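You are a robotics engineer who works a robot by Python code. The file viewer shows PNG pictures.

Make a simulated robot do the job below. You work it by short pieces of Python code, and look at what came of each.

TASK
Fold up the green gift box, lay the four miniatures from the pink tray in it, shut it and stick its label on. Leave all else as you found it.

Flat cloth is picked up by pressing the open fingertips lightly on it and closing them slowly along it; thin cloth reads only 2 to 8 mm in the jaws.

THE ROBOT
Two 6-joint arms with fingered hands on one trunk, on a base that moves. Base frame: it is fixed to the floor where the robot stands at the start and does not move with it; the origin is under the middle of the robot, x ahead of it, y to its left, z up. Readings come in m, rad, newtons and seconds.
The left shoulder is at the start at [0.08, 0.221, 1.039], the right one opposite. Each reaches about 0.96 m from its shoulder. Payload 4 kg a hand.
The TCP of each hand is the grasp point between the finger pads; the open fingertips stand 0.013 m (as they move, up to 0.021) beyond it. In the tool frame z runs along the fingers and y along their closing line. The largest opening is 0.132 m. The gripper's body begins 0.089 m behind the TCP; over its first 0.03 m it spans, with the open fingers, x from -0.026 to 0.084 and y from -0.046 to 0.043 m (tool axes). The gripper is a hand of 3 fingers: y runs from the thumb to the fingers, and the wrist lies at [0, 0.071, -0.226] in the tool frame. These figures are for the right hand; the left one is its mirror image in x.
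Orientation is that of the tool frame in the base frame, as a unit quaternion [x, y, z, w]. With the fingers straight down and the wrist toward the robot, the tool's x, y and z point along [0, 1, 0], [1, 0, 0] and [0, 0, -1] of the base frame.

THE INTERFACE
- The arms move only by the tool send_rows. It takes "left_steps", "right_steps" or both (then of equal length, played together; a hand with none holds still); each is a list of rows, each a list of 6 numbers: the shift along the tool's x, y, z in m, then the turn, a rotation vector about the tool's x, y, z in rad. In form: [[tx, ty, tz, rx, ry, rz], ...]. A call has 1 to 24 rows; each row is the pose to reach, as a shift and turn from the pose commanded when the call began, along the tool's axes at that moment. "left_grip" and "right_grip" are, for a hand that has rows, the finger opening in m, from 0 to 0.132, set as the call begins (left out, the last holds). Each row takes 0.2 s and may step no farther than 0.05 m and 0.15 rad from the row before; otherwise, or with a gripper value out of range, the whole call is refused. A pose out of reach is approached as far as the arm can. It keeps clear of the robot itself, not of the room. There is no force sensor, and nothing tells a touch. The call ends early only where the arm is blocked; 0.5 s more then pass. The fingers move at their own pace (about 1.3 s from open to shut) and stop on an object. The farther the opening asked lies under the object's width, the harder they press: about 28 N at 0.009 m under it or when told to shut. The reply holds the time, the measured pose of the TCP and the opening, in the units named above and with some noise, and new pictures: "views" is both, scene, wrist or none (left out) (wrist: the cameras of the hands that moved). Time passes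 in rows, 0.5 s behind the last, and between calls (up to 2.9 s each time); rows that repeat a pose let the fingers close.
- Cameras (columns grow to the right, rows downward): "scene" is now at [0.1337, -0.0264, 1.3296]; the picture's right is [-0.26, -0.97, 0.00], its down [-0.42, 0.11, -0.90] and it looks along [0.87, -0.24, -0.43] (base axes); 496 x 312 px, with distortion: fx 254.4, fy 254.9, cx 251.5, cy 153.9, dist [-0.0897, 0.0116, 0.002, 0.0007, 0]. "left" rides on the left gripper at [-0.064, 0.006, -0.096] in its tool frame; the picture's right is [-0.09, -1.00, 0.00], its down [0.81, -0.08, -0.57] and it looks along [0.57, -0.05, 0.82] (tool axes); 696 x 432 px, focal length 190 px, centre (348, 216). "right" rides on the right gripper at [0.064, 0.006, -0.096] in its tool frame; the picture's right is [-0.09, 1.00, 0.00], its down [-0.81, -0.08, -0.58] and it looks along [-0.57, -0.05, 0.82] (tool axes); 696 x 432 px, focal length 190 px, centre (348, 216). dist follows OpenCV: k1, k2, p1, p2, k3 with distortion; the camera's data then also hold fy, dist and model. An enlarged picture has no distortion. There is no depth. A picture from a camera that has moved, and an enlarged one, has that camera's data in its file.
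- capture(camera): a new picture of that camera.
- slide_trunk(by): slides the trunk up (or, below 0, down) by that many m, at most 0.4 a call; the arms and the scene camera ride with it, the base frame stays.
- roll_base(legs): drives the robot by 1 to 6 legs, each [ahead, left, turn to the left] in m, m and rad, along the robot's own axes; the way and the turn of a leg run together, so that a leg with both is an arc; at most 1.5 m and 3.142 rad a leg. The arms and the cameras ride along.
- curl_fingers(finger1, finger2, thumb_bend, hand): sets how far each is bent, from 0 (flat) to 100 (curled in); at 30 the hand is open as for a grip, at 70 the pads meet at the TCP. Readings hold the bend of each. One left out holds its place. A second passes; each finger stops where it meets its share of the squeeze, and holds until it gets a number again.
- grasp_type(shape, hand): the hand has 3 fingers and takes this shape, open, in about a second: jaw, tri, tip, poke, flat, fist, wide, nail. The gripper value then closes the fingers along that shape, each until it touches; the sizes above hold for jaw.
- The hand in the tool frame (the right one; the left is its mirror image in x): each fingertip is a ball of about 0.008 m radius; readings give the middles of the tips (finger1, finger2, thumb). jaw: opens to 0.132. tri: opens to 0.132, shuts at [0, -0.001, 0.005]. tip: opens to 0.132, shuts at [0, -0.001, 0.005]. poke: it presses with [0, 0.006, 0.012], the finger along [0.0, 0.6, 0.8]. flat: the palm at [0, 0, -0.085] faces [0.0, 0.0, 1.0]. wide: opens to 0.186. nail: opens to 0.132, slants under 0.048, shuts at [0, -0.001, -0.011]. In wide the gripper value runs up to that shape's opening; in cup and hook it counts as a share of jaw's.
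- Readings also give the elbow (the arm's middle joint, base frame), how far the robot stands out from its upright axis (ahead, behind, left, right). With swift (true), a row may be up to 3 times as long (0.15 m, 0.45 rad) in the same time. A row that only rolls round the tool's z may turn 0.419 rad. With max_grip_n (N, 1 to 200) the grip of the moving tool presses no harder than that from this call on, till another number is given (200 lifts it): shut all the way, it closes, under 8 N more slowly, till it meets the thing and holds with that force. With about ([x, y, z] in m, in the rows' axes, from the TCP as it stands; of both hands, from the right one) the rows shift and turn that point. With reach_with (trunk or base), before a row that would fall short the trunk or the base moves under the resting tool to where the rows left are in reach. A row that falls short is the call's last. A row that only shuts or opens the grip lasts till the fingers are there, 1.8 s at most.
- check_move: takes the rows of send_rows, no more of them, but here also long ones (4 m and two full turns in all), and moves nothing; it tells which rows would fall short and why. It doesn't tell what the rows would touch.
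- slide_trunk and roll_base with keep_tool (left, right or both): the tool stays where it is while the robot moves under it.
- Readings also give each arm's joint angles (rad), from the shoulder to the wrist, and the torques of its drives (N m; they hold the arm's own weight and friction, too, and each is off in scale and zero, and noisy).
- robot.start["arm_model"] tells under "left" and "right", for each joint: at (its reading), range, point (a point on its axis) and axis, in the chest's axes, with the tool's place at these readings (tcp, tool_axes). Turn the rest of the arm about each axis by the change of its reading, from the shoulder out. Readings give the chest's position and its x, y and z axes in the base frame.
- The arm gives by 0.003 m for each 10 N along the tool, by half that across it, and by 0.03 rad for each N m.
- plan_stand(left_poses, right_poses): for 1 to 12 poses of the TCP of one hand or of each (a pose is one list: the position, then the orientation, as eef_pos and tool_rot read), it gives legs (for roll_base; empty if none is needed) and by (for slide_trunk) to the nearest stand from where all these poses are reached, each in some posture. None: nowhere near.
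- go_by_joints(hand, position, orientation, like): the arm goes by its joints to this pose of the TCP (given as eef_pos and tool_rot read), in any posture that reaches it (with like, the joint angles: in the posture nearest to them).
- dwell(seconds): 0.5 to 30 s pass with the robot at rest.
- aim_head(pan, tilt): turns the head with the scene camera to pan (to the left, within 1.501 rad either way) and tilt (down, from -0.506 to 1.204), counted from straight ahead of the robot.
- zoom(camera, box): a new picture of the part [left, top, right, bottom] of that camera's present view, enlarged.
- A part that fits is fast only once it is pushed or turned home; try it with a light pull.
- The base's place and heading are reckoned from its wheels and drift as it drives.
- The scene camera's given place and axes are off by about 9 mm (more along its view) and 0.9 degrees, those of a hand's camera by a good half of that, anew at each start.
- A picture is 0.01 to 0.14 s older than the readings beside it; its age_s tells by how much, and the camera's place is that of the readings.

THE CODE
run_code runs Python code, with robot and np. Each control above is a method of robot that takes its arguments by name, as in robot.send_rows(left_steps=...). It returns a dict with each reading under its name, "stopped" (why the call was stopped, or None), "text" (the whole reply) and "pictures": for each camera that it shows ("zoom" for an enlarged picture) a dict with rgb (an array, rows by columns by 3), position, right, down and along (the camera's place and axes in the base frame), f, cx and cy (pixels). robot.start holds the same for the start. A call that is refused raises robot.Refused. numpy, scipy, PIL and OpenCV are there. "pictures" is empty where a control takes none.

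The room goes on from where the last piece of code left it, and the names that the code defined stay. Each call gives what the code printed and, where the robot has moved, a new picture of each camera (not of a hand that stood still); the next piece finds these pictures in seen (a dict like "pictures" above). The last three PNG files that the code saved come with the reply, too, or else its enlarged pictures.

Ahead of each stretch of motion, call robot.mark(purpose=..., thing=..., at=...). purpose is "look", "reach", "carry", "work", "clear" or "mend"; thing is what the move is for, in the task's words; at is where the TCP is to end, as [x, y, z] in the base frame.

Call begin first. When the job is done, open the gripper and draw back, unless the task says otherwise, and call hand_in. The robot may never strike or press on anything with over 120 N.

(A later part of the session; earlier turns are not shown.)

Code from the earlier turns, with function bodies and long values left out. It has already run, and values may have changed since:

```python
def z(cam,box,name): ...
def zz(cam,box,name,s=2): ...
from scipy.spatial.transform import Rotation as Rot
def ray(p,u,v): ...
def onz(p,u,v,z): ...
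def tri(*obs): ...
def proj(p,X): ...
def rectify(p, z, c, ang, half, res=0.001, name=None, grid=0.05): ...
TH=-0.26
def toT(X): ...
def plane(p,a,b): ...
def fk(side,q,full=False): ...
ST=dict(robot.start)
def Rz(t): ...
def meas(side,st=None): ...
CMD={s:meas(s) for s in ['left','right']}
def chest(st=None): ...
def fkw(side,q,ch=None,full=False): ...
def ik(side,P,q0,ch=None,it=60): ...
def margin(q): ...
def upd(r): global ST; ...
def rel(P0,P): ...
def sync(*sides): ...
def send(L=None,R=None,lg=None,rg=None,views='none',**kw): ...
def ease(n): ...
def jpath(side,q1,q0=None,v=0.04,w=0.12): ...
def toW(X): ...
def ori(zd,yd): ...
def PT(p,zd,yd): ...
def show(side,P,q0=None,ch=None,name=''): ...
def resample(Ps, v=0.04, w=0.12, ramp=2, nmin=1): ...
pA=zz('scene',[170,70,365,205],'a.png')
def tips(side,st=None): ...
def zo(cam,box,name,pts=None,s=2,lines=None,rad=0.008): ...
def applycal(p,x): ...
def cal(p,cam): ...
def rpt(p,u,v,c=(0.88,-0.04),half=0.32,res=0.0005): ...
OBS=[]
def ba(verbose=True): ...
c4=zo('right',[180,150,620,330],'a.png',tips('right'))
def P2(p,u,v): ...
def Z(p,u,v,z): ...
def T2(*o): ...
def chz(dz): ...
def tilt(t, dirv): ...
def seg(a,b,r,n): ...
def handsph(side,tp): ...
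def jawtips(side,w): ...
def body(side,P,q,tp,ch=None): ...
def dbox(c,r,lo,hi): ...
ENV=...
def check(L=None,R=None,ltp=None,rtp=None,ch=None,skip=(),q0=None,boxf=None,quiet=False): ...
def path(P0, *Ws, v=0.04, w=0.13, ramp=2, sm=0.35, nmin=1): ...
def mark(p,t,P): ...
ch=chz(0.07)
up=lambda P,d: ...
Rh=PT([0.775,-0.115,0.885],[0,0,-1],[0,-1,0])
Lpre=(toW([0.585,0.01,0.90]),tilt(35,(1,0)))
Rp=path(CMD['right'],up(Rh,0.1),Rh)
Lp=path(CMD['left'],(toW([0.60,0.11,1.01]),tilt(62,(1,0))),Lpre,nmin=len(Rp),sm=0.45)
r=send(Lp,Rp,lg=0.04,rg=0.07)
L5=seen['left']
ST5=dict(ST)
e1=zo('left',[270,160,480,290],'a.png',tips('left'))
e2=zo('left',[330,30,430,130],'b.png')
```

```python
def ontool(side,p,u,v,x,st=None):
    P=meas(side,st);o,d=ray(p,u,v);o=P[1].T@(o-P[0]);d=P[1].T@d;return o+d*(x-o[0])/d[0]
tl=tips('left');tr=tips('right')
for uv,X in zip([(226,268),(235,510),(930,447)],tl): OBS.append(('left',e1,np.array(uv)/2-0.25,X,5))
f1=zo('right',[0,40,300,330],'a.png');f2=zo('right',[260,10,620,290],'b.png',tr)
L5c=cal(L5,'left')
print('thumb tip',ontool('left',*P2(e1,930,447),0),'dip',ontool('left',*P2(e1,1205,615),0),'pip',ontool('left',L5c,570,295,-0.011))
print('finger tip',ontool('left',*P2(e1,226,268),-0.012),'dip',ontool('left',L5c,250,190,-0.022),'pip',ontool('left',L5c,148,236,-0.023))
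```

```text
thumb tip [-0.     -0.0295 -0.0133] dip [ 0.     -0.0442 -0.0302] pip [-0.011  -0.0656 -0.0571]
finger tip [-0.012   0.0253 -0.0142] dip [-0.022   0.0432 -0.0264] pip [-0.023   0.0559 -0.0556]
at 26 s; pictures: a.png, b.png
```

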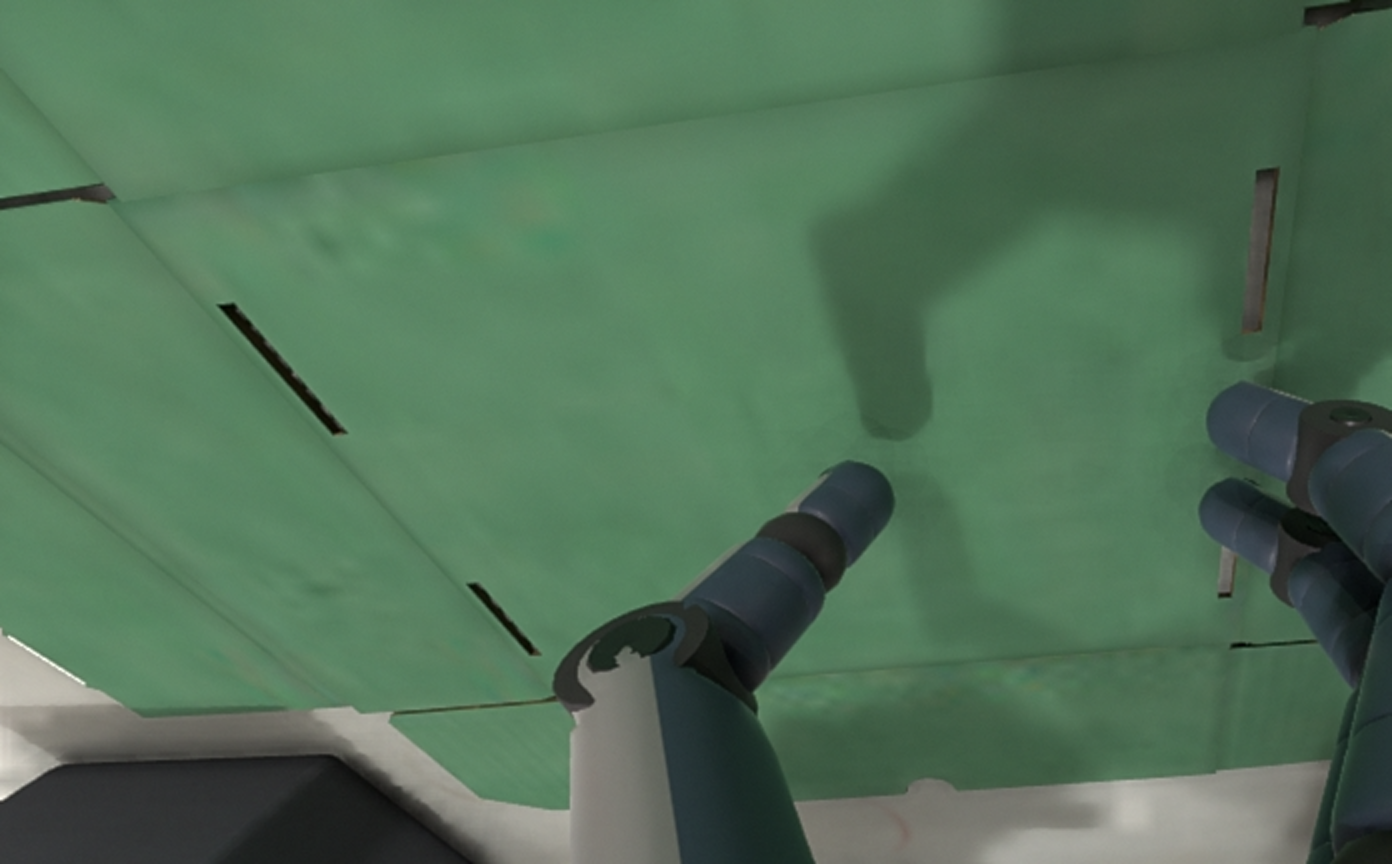

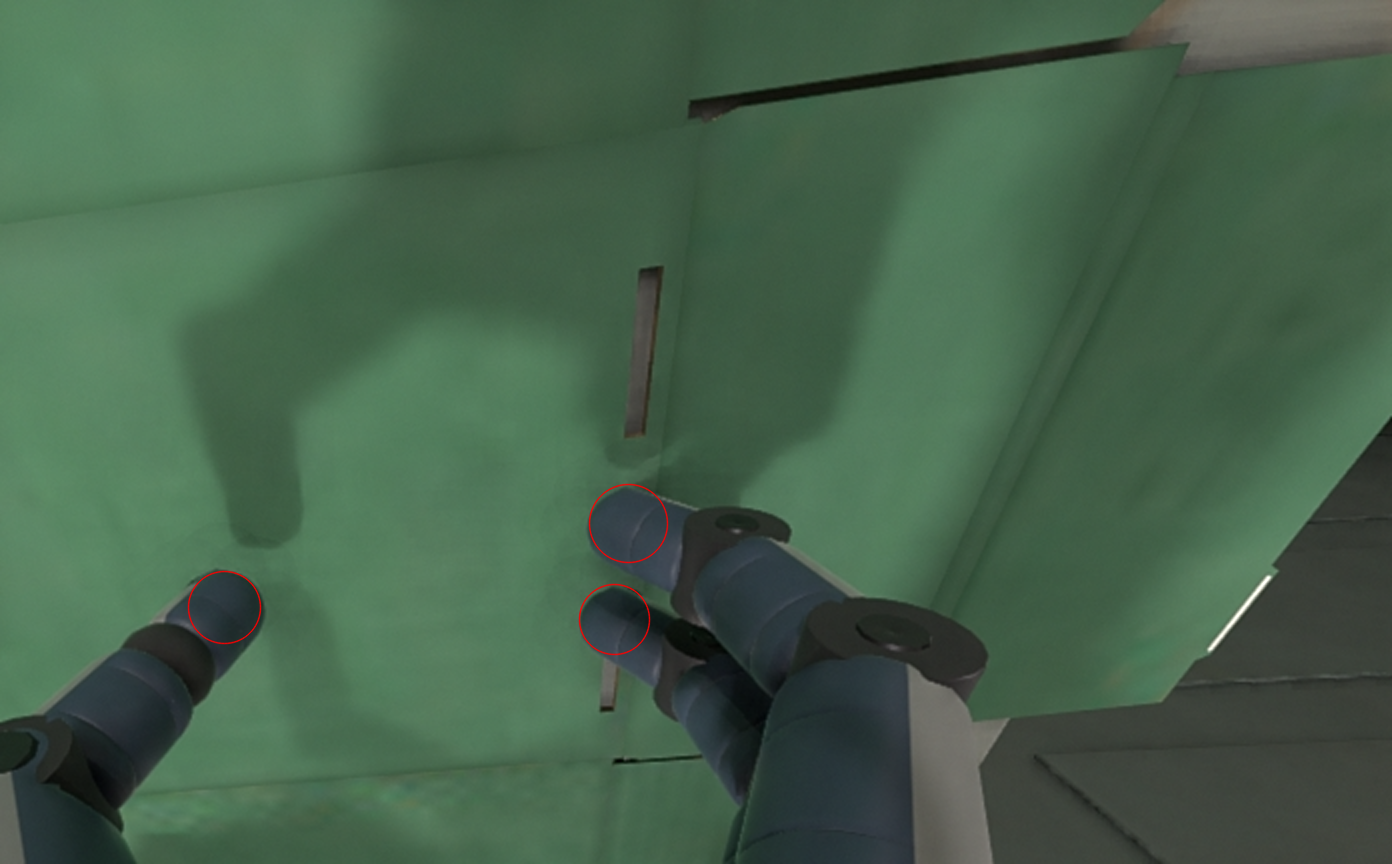

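```python
def ob(cam,p,uv,k,s=1.5): OBS.append((cam,p,np.array(uv)/2-0.25,k,s))
for k,uv in dict(rs_far=(651,268),rs_far2=(635,435),rs_n2=(607,711)).items(): ob('right',f2,uv,k,2.5)
for uv,X in zip([(627,525),(615,622),(228,608)],tr): ob('right',f2,uv,X,3)
for k,a,b in [('ls1',(226,304),(328,344)),('ls2',(339,433),(330,377)),('ls3',(473,584),(336,432)),('ls4',(533,654),(338,470)),('nL',(905,793),(500,575)),('nR',(958,790),(530,572))]:
    ob('right',f1,a,k,2);ob('scene',pA,b,k,0.7)
ob('left',e2,(660,264),'nR',6);ob('left',e2,(611,632),'nL',6);ob('left',e1,(555,474),'fwL',3);ob('scene',pA,(346,591),'fwL',0.7)
KP=ba();print(KP)
```

```text
{'scene': array([-0.0006,  0.0028, -0.0001, -0.004 ,  0.0042, -0.0048]), 'left': array([-0.005 , -0.0011,  0.0056, -0.0001,  0.0014,  0.0009]), 'right': array([-0.002 ,  0.0043, -0.0066,  0.003 ,  0.0005, -0.0039])} zb 0.853278070494786 res [ 0.3 -0.1 -0.2  0.4 -0.7  0.1  0.4 -0.4 -0.5  0.3  0.3 -0.4  0.2 -0.  -0.1 -0.2  0.2  0.   0.1 -0.6 -0.2  0.3 -0.4 -0.5  0.3  0.6  0.3  0.3  0.2
 -0.6  0.4  0.2 -0.2 -0.3 -0.1  0.1  0.2 -0.1 -0.3 -0.4  0.3  0.4  0.4 -0.1  0.1  0.3 -0.3  0.3  1.   0.8  1.2  0.5  0.2  0.8 -1.4 -1.2 -1.2 -1.
  0.8  0.8 -0.5  0.2 -0.2  0.2 -0.7 -0.4  0.5 -0.2  0.1 -0.3 -0.5 -0.1 -0.2  0.1  0.2  0.1 -0.3  0.1  0.3  0.2 -0.  -0.4  0.   0.3  0.2  0.1 -0.2
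 -0.2  0.3 -0.4 -0.1  0.3 -0.4 -0.4  0.5  0.3 -0.2  0.1 -0.2  0.  -0.1 -0.5 -0.4  0.4]
{'fwL': array([0.6093, 0.067 , 0.8533]), 'ls1': array([0.8238, 0.0668, 0.8533]), 'ls2': array([0.7915, 0.0669, 0.8533]), 'ls3': array([0.7402, 0.0656, 0.8533]), 'ls4': array([0.7074, 0.0663, 0.8533]), 'nL': array([ 0.6107, -0.0423,  0.8533]), 'nR': array([ 0.6108, -0.0642,  0.8533]), 'rear': array([ 0.9089, -0.2422,  0.8533]), 'rin': array([ 0.8461, -0.3322,  0.8533]), 'rin2': array([ 0.7   , -0.3349,  0.8533]), 'rs_far': array([ 0.8283, -0.1656,  0.8533]), 'rs_far2': array([ 0.7959, -0.1667,  0.8533]), 'rs_n1': array([ 0.7452, -0.1672,  0.8533]), 'rs_n2': array([ 0.7127, -0.1677,  0.8533]), 'rwing': array([ 1.0492, -0.2255,  0.8533])}
at 26 s; pictures: none, as the robot has not moved
```

```python
def at(tip,pT,Rm): return (toW(pT)-Rm@np.array(tip,float),Rm)
def tipsT(side): return np.array([toT(x) for x in tips(side)])
TN=np.array([0,-0.0291,-0.0131])
sync()
Rhold=PT([0.775,-0.112,0.8625],[0,0,-1],[0,-1,0])
L1=at(TN,[0.594,0.01,0.8625],tilt(30,(1,0)))
Lp=path(CMD['left'],L1,v=0.012,ramp=1);Rp=path(CMD['right'],Rhold,v=0.008,ramp=1,nmin=len(Lp))
check(Lp,Rp)
mark('reach','green gift box front wall',L1)
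r=send(Lp,Rp);print(tipsT('left'),tipsT('right'),r['left_joint torques'],r['right_joint torques'],r['right_fingertips'],r['left_fingertips'])
e1=zo('left',[290,150,500,290],'a.png',tips('left'))
```

```text
left n 6 ikerr 0.0000 marg 0.06 step 0.04 qend [-0.69  0.1   0.    1.68  0.12 -1.92  0.73] {'table': (0.004, 5)}
right n 6 ikerr 0.0000 marg 0.30 step 0.02 qend [ 0.04  0.4   0.    1.26  0.7  -1.66  1.59] {'table': (-0.001, 5)}
arm-arm 0.059 row 0
left T [0.6269 0.0118 0.8653] err [ 1.1942  1.7711 -0.4051] rot [0.0037 0.0024 0.001 ] w 0.0396 q [-0.695  0.106  0.     1.679  0.119 -1.922  0.731]
right T [ 0.7745 -0.1107  0.8655] err [-0.5069  1.286   3.    ] rot [ 0.     -0.     -0.0048] w 0.0697 q [ 0.035  0.391  0.     1.279  0.702 -1.669  1.609]
[[ 0.646  -0.0001  0.8887]
 [ 0.646   0.0235  0.8889]
 [ 0.5952  0.0117  0.8622]] [[ 0.7857 -0.1539  0.8614]
 [ 0.7618 -0.1536  0.8606]
 [ 0.7745 -0.0673  0.8621]] [0.39, 10.75, 0.06, 7.26, 0.21, -0.03, -0.14] [0.35, 12.73, 0.03, 5.77, 0.05, 1.04, -0.56] [[0.0114, 0.0431, 0.0041], [-0.0125, 0.0429, 0.0049], [-0.0002, -0.0434, 0.0034]] [[-0.0118, 0.0282, -0.0109], [0.0118, 0.0283, -0.011], [0.0, -0.0291, -0.0131]]
at 28 s; pictures: scene, right, left, a.png
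```

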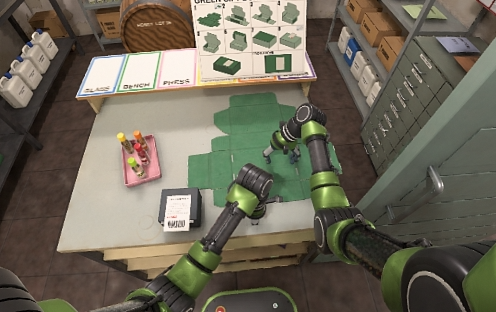

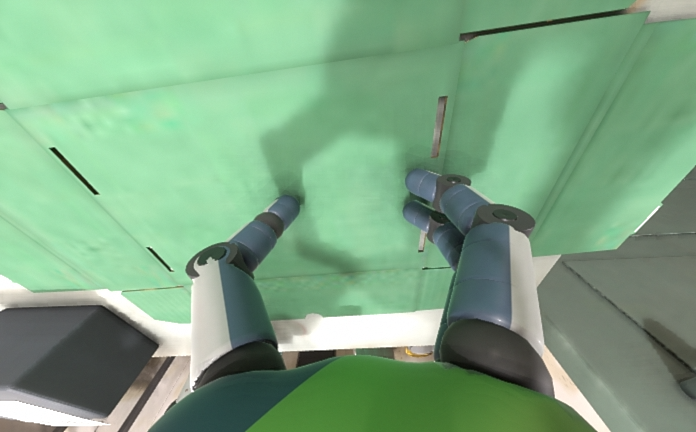

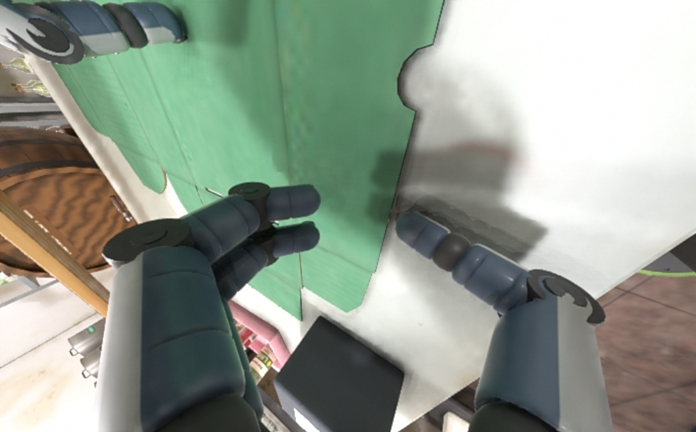

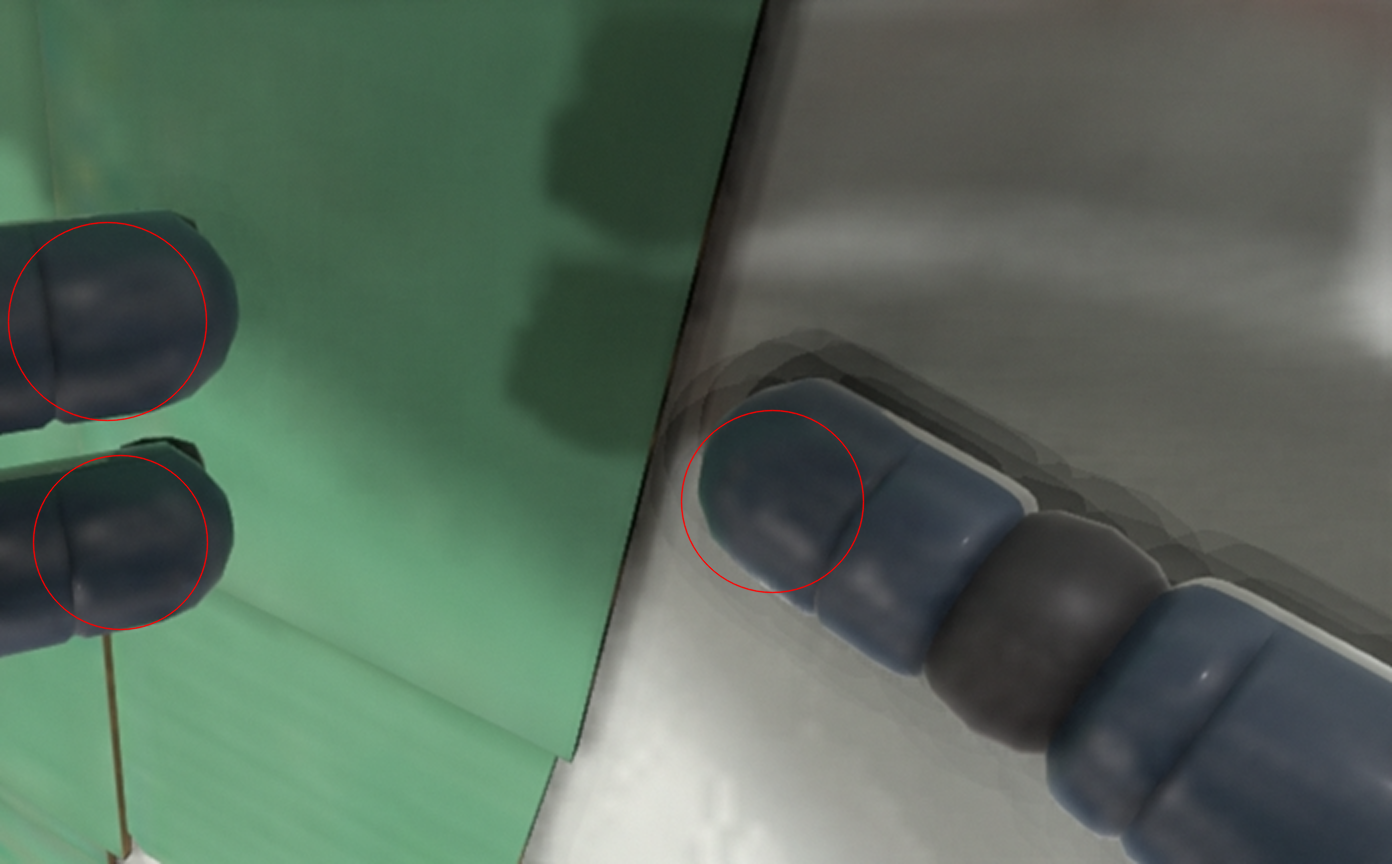

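```python
sync('left')
R30=tilt(30,(1,0))
Lp=[at(TN,[a,0.011,z],R30) for a,z in [(0.597,0.8595),(0.600,0.8585),(0.6035,0.8585),(0.606,0.8585),(0.608,0.8585)]]
mark('work','green gift box front wall',Lp[-1])
r=send(Lp);print(tipsT('left'),r['left_joint torques'],r['left_fingertips'])
e1=zo('left',[340,170,460,260],'a.png',tips('left'))
e2=zo('right',[230,270,400,350],'b.png')
```

```text
left T [0.6394 0.0102 0.8634] err [-0.3874 -0.7888  1.6949] rot [-0.0049  0.0031 -0.    ] w 0.0409 q [-0.674  0.127  0.     1.648  0.12  -1.904  0.709]
[[ 0.6584 -0.0015  0.887 ]
 [ 0.6584  0.0221  0.887 ]
 [ 0.6074  0.0107  0.8597]] [1.08, 11.01, 0.11, 6.13, -0.14, 0.57, -0.18] [[-0.0118, 0.0282, -0.0109], [0.0118, 0.0283, -0.011], [0.0005, -0.0296, -0.0127]]
at 29 s; pictures: scene, left, a.png, b.png
```

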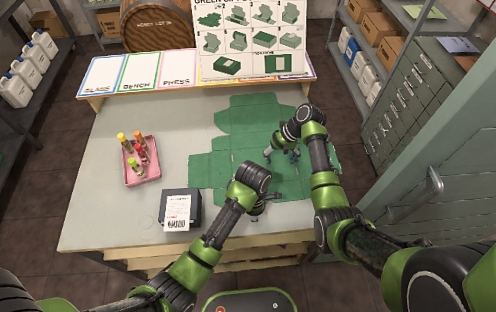

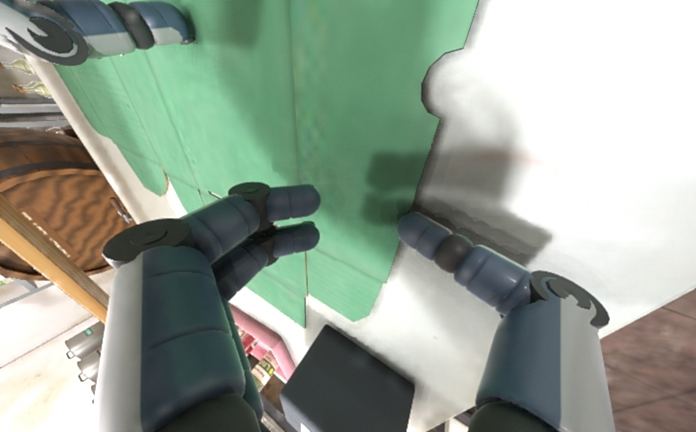

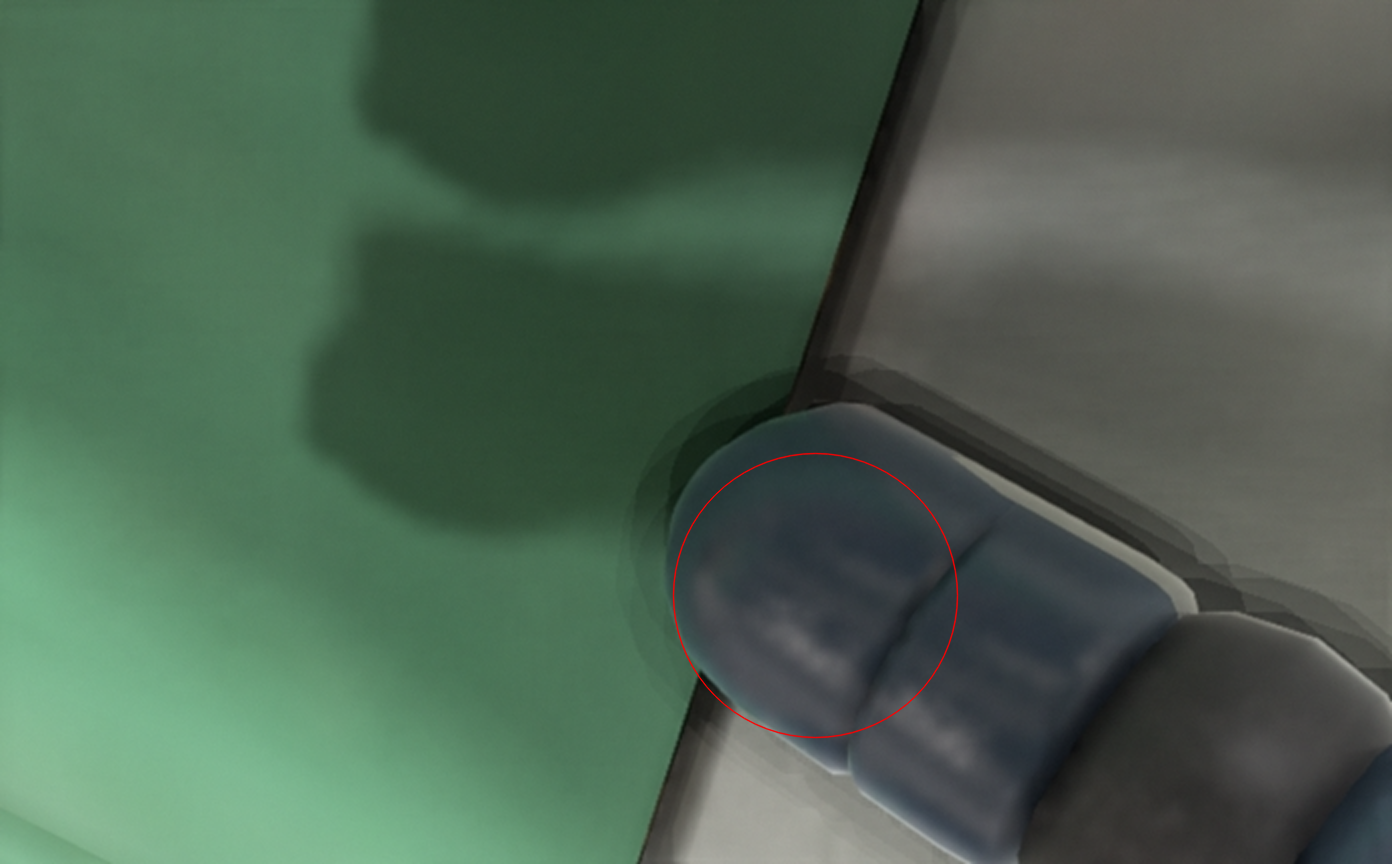

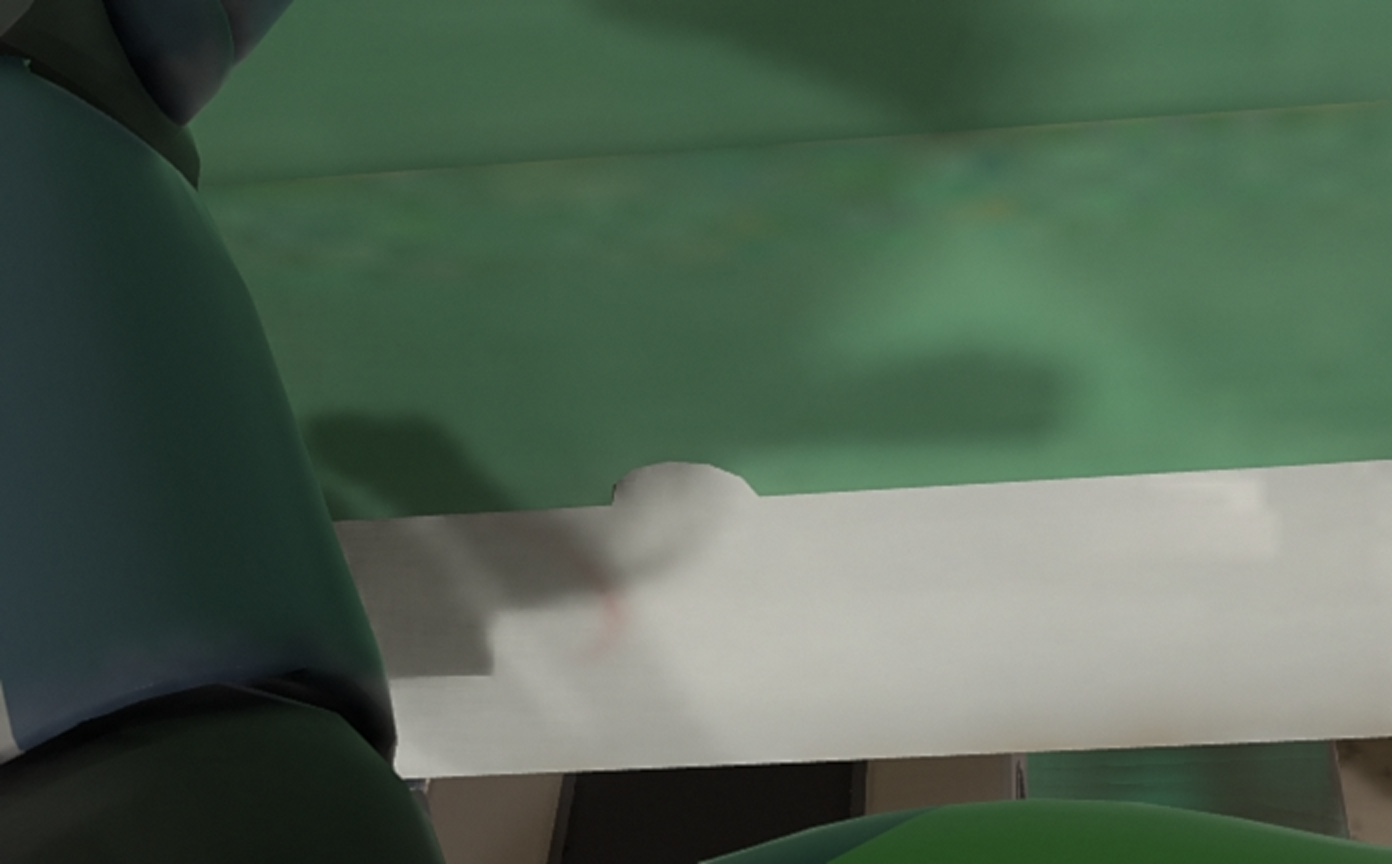

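```python
def arcF(th,r=0.0755,off=(-0.0015,0.0065)):
    t=np.radians(th);return [0.6855-r*np.cos(t)+off[0],0.011,0.853+r*np.sin(t)+off[1]]
Lp=[at(TN,arcF(t),R30) for t in (2,6,12,19,25)]
mark('work','green gift box front wall',Lp[-1])
r=send(Lp);print(tipsT('left'),r['left_joint torques'],r['left_fingertips'])
e1=zo('left',[300,140,500,280],'a.png',tips('left'))
```

```text
left T [0.6468 0.0095 0.8947] err [-0.528  -1.5018  0.0873] rot [-0.0068 -0.0008 -0.0002] w 0.0402 q [-0.665  0.152  0.     1.709  0.12  -1.988  0.709]
[[ 0.6657 -0.0022  0.9184]
 [ 0.6657  0.0214  0.9183]
 [ 0.6158  0.0097  0.8906]] [-0.22, 11.36, 0.15, 7.69, 0.08, 0.02, -0.06] [[-0.0118, 0.0282, -0.0109], [0.0118, 0.0283, -0.011], [0.0002, -0.0289, -0.012]]
at 31 s; pictures: scene, left, a.png
```

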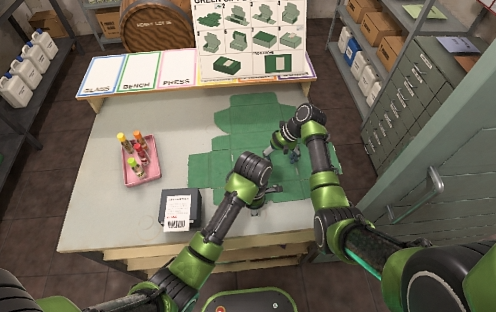

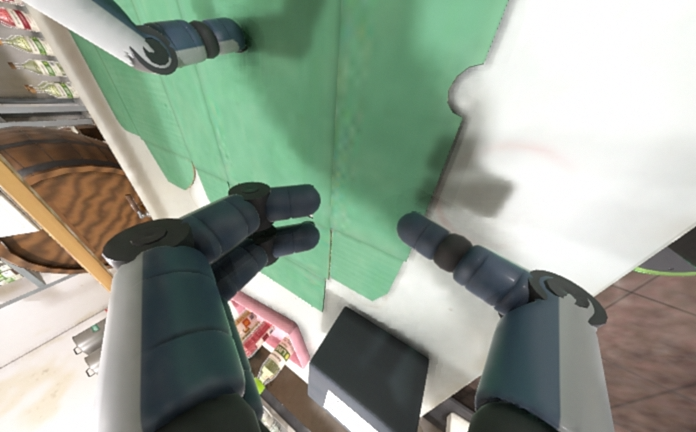

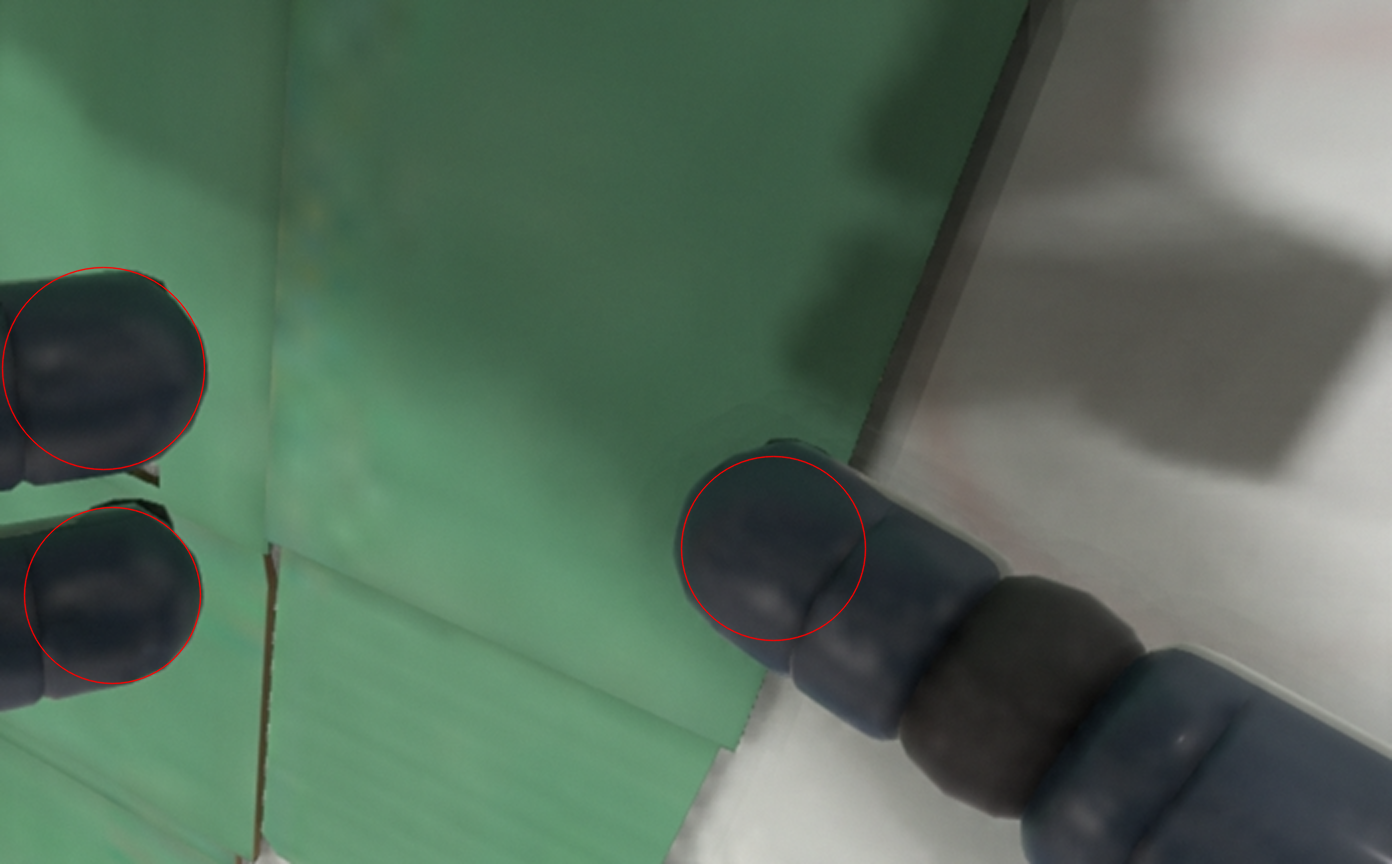

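```python
e2b=zo('right',[230,270,400,350],'b.png')
e3=zo('left',[420,40,520,150],'a.png')
e4=zo('left',[290,200,450,330],'c.png')
```

```text
at 31 s; pictures: b.png, a.png, c.png
```

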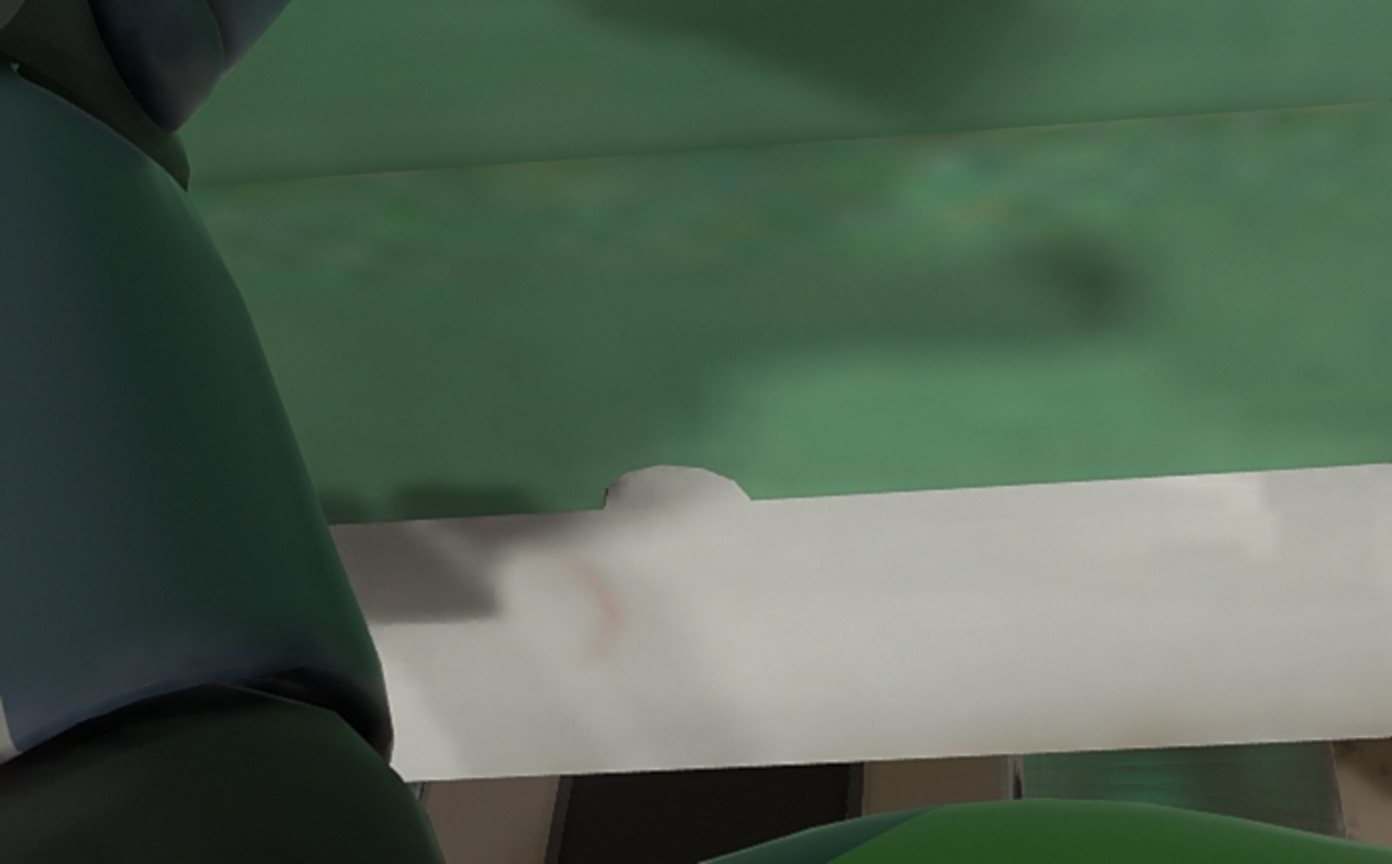

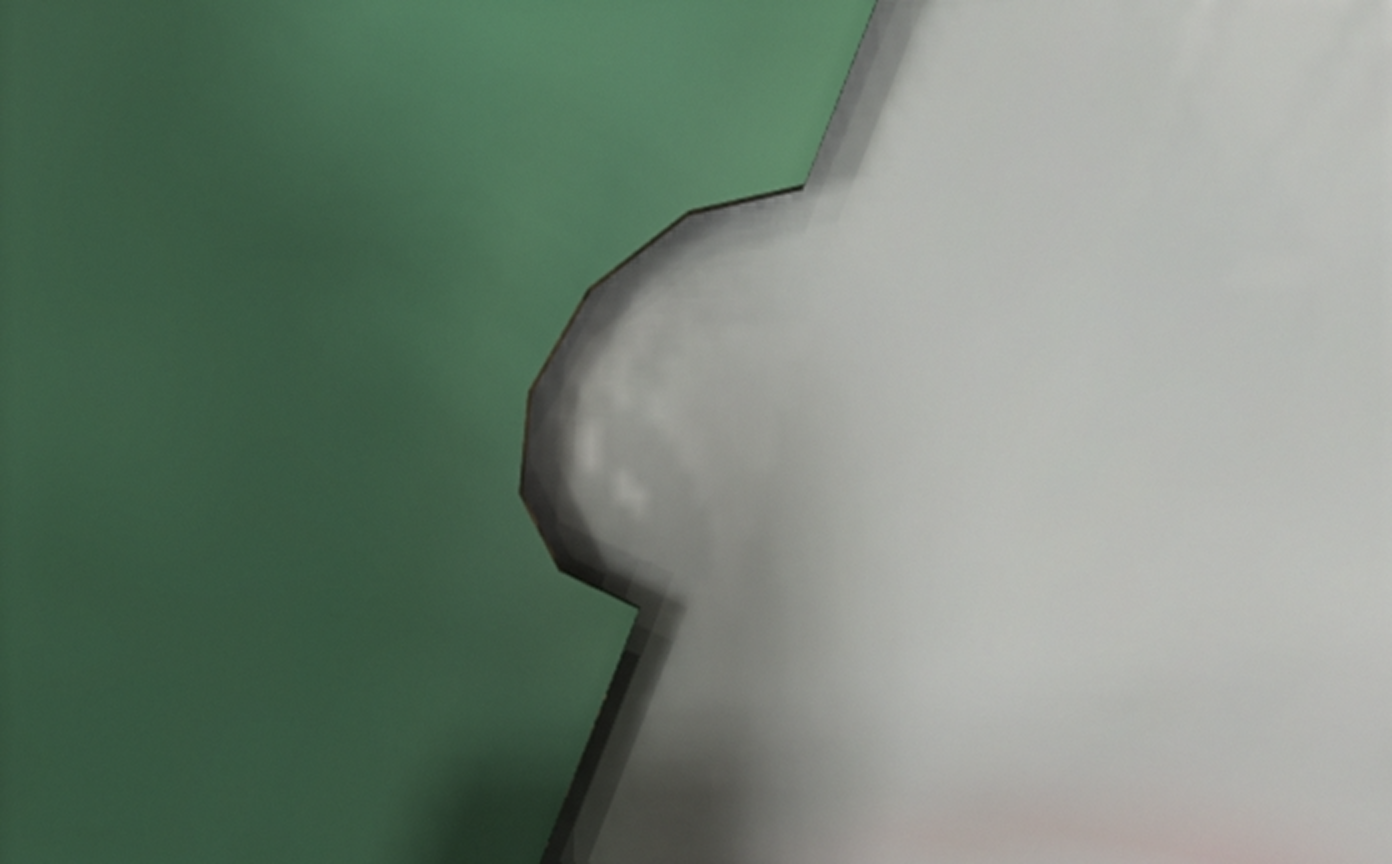

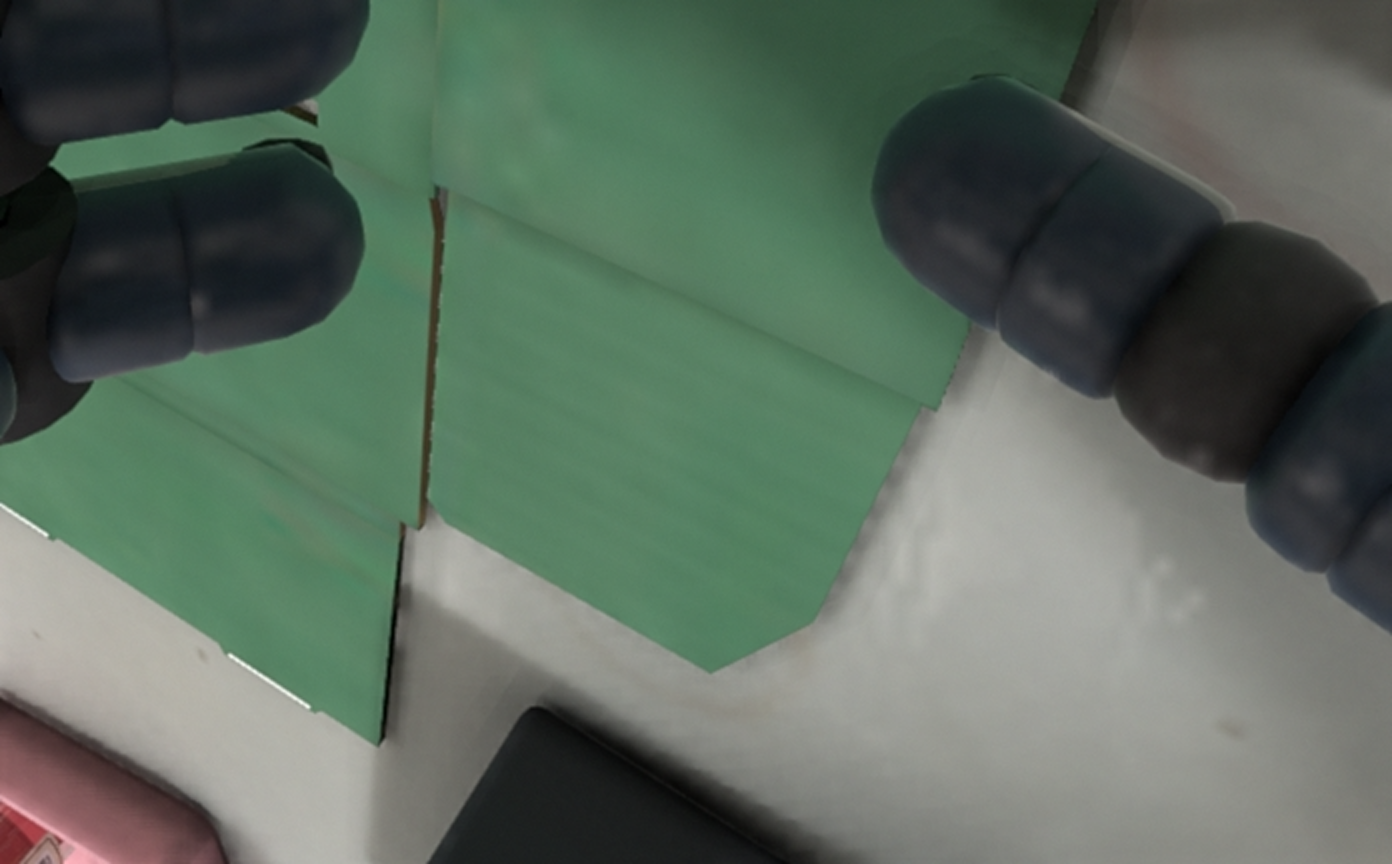

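```python
e5=zo('left',[170,0,280,70],'a.png',tips('right'))
print(T2((e2b,605,510),(e3,638,607)),T2((e2b,751,500),(e3,803,185)))
u=proj(cal(seen['scene'],'scene'),tips('right'));print(u)
e6=zo('scene',[255,130,310,170],'b.png',tips('right'))
print(tipsT('right'))
```

```text
(array([ 0.6137, -0.0416,  0.857 ]), array([0.0003, 0.0003])) (array([ 0.6138, -0.0631,  0.8566]), array([0.0001, 0.0001]))
[[290.6507 156.4523]
 [291.7383 161.9145]
 [268.4816 160.8064]]
[[ 0.7877 -0.1543  0.8626]
 [ 0.7638 -0.154   0.8618]
 [ 0.7764 -0.0677  0.8631]]
at 31 s; pictures: a.png, b.png
```

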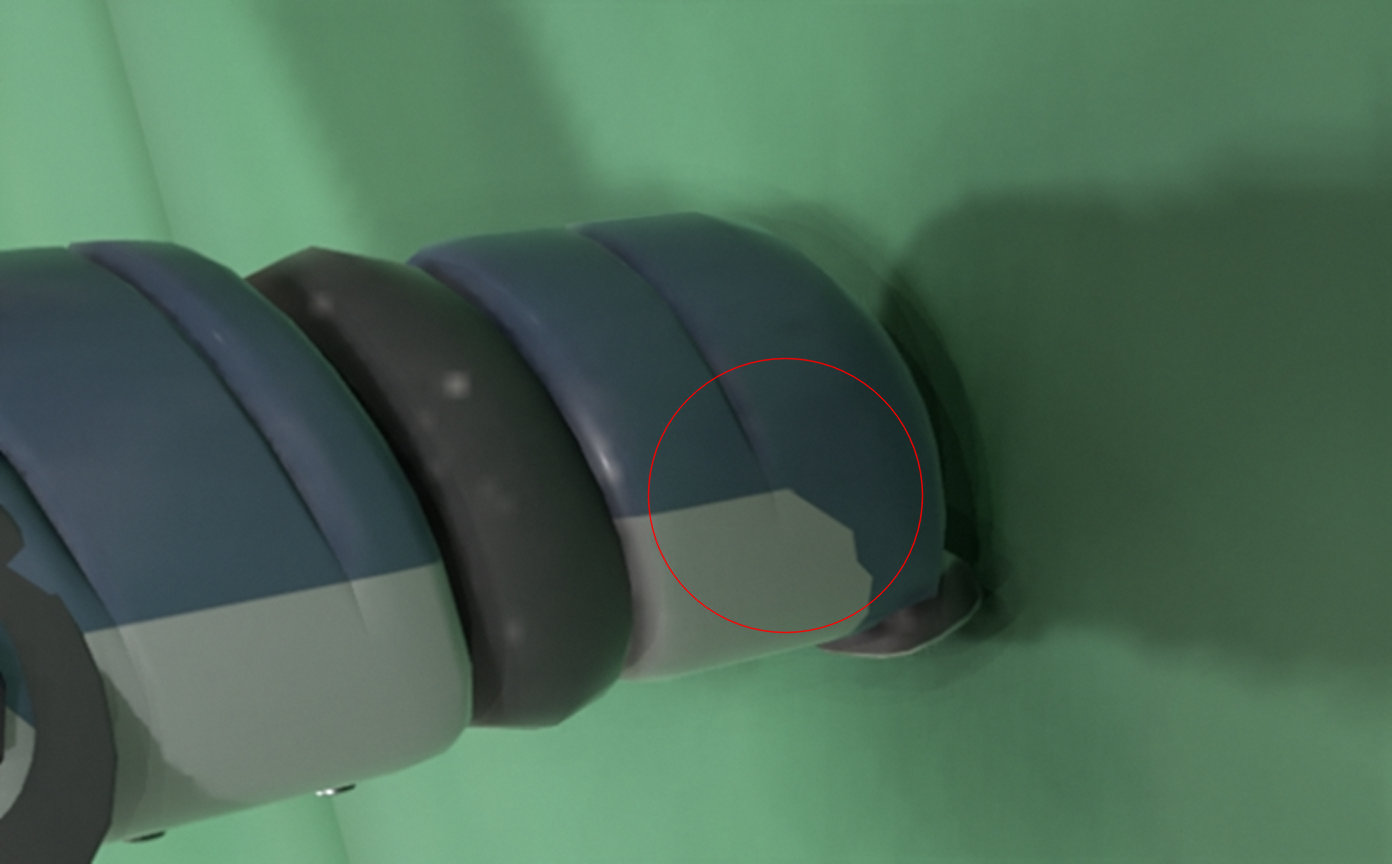

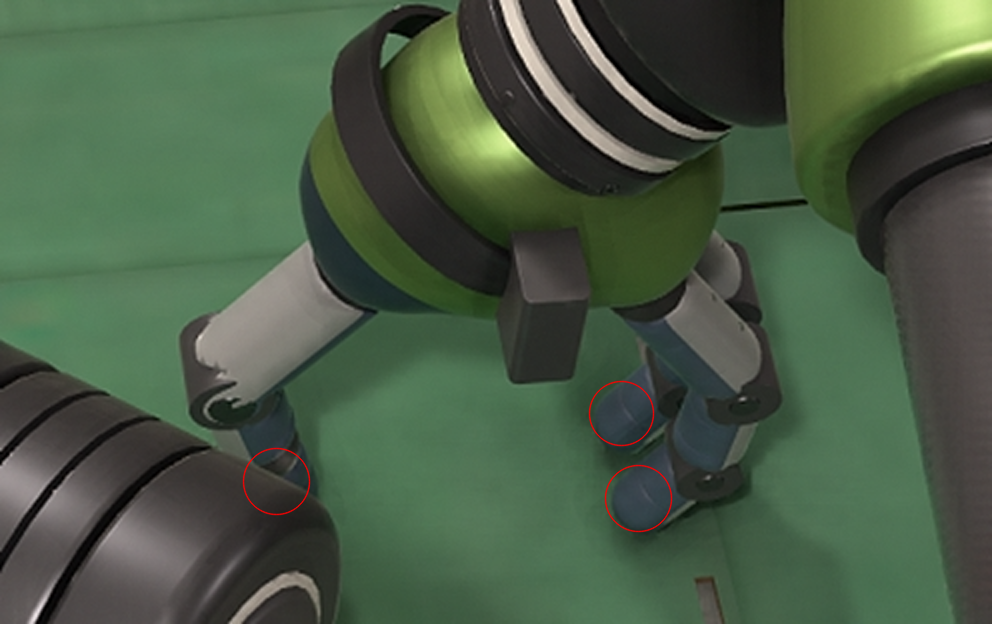

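```python
f2c=cal(f2,'right')
t=ontool('right',*P2(f2c,228,608),0,ST5);d=ontool('right',*P2(f2c,170,665),0,ST5);print(t,d,np.degrees(np.arctan2(t[1]-d[1],t[2]-d[2])))
t=ontool('right',*P2(f2c,627,525),0.012,ST5);d=ontool('right',*P2(f2c,737,524),0.0225,ST5);print(t,d,np.degrees(np.arctan2(t[1]-d[1],t[2]-d[2])))
c4c=cal(c4,'right');st0=dict(right_eef_pos=[0.5986,-0.3751,1.0419],right_tool_rot=[0.743,0.101,0.446,0.489])
t=ontool('right',*P2(c4c,202,341),0,st0);d=ontool('right',*P2(c4c,180,385),0,st0);print(t,d,np.degrees(np.arctan2(t[1]-d[1],t[2]-d[2])))
# nail of right thumb seen from the left camera, in the right tool frame
for uv in [(785,485),(980,598),(820,647),(900,657),(945,550),(462,485)]:
    print(uv,ontool('right',*P2(e5,*uv),0))
```

```text
[ 0.     -0.0425  0.0027] [ 0.     -0.0487 -0.0169] 17.528396648909485
[0.012  0.0419 0.0024] [ 0.0225  0.0501 -0.0221] -18.423937528445315
[ 0.     -0.0746  0.0041] [ 0.     -0.0716 -0.012 ] -10.687160884597956
(785, 485) [ 0.     -0.0429  0.0037]
(980, 598) [-0.     -0.0461  0.0157]
(820, 647) [ 0.    -0.05   0.004]
(900, 657) [ 0.     -0.0498  0.0093]
(945, 550) [ 0.     -0.0441  0.0137]
(462, 485) [ 0.     -0.0461 -0.0152]
at 31 s; pictures: none, as the robot has not moved
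```

```python
TJ=np.array([0,-0.0434,0.0034])
R32=tilt(31,(1,0))
L1=at(TJ,[0.597,-0.012,0.866],R32)
Lp=path(CMD['left'],at(TJ,[0.599,-0.005,0.885],R32),L1,v=0.012,ramp=1,nmin=5)
Rp=[up(CMD['right'],-0.0025*t) for t in ease(len(Lp))]
check(Lp,Rp,jawtips('left',0.07))
mark('mend','green gift box front wall',L1)
r=send(Lp,Rp,lg=0.07);print(tipsT('left'),tipsT('right'),r['left_joint torques'],r['right_joint torques'],r['left_fingertips'])
e1=zo('left',[340,140,540,280],'a.png',tips('left'))
```

```text
left n 5 ikerr 0.0006 marg 0.00 step 0.03 qend [-0.73  0.16  0.    1.69  0.11 -1.96  0.77] {'table': (-0.001, 4)}
right n 5 ikerr 0.0000 marg 0.35 step 0.02 qend [ 0.04  0.4   0.    1.25  0.7  -1.65  1.59] {'table': (-0.004, 4)}
arm-arm 0.059 row 2
left T [ 0.6323 -0.0134  0.8909] err [-0.1537 -1.3993 -0.367 ] rot [-0.0073  0.0019  0.0003] w 0.0698 q [-0.733  0.154  0.     1.695  0.117 -1.957  0.771]
right T [ 0.7764 -0.1107  0.8668] err [1.3612 1.2656 6.8   ] rot [-0.0082 -0.0009 -0.0029] w 0.0695 q [ 0.031  0.393  0.     1.279  0.693 -1.665  1.607]
[[ 0.6706 -0.0249  0.91  ]
 [ 0.6714 -0.0009  0.9099]
 [ 0.5946 -0.0137  0.8664]] [[ 0.7876 -0.1539  0.8631]
 [ 0.7638 -0.1536  0.8622]
 [ 0.7763 -0.0674  0.8631]] [0.34, 10.88, 0.13, 7.07, 0.21, 0.17, -0.13] [0.34, 10.18, 0.22, 3.97, 0.02, -0.1, -0.06] [[-0.0117, 0.0426, 0.0034], [0.0123, 0.0434, 0.0038], [-0.0001, -0.0449, 0.0016]]
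at 32 s; pictures: scene, left, a.png
```

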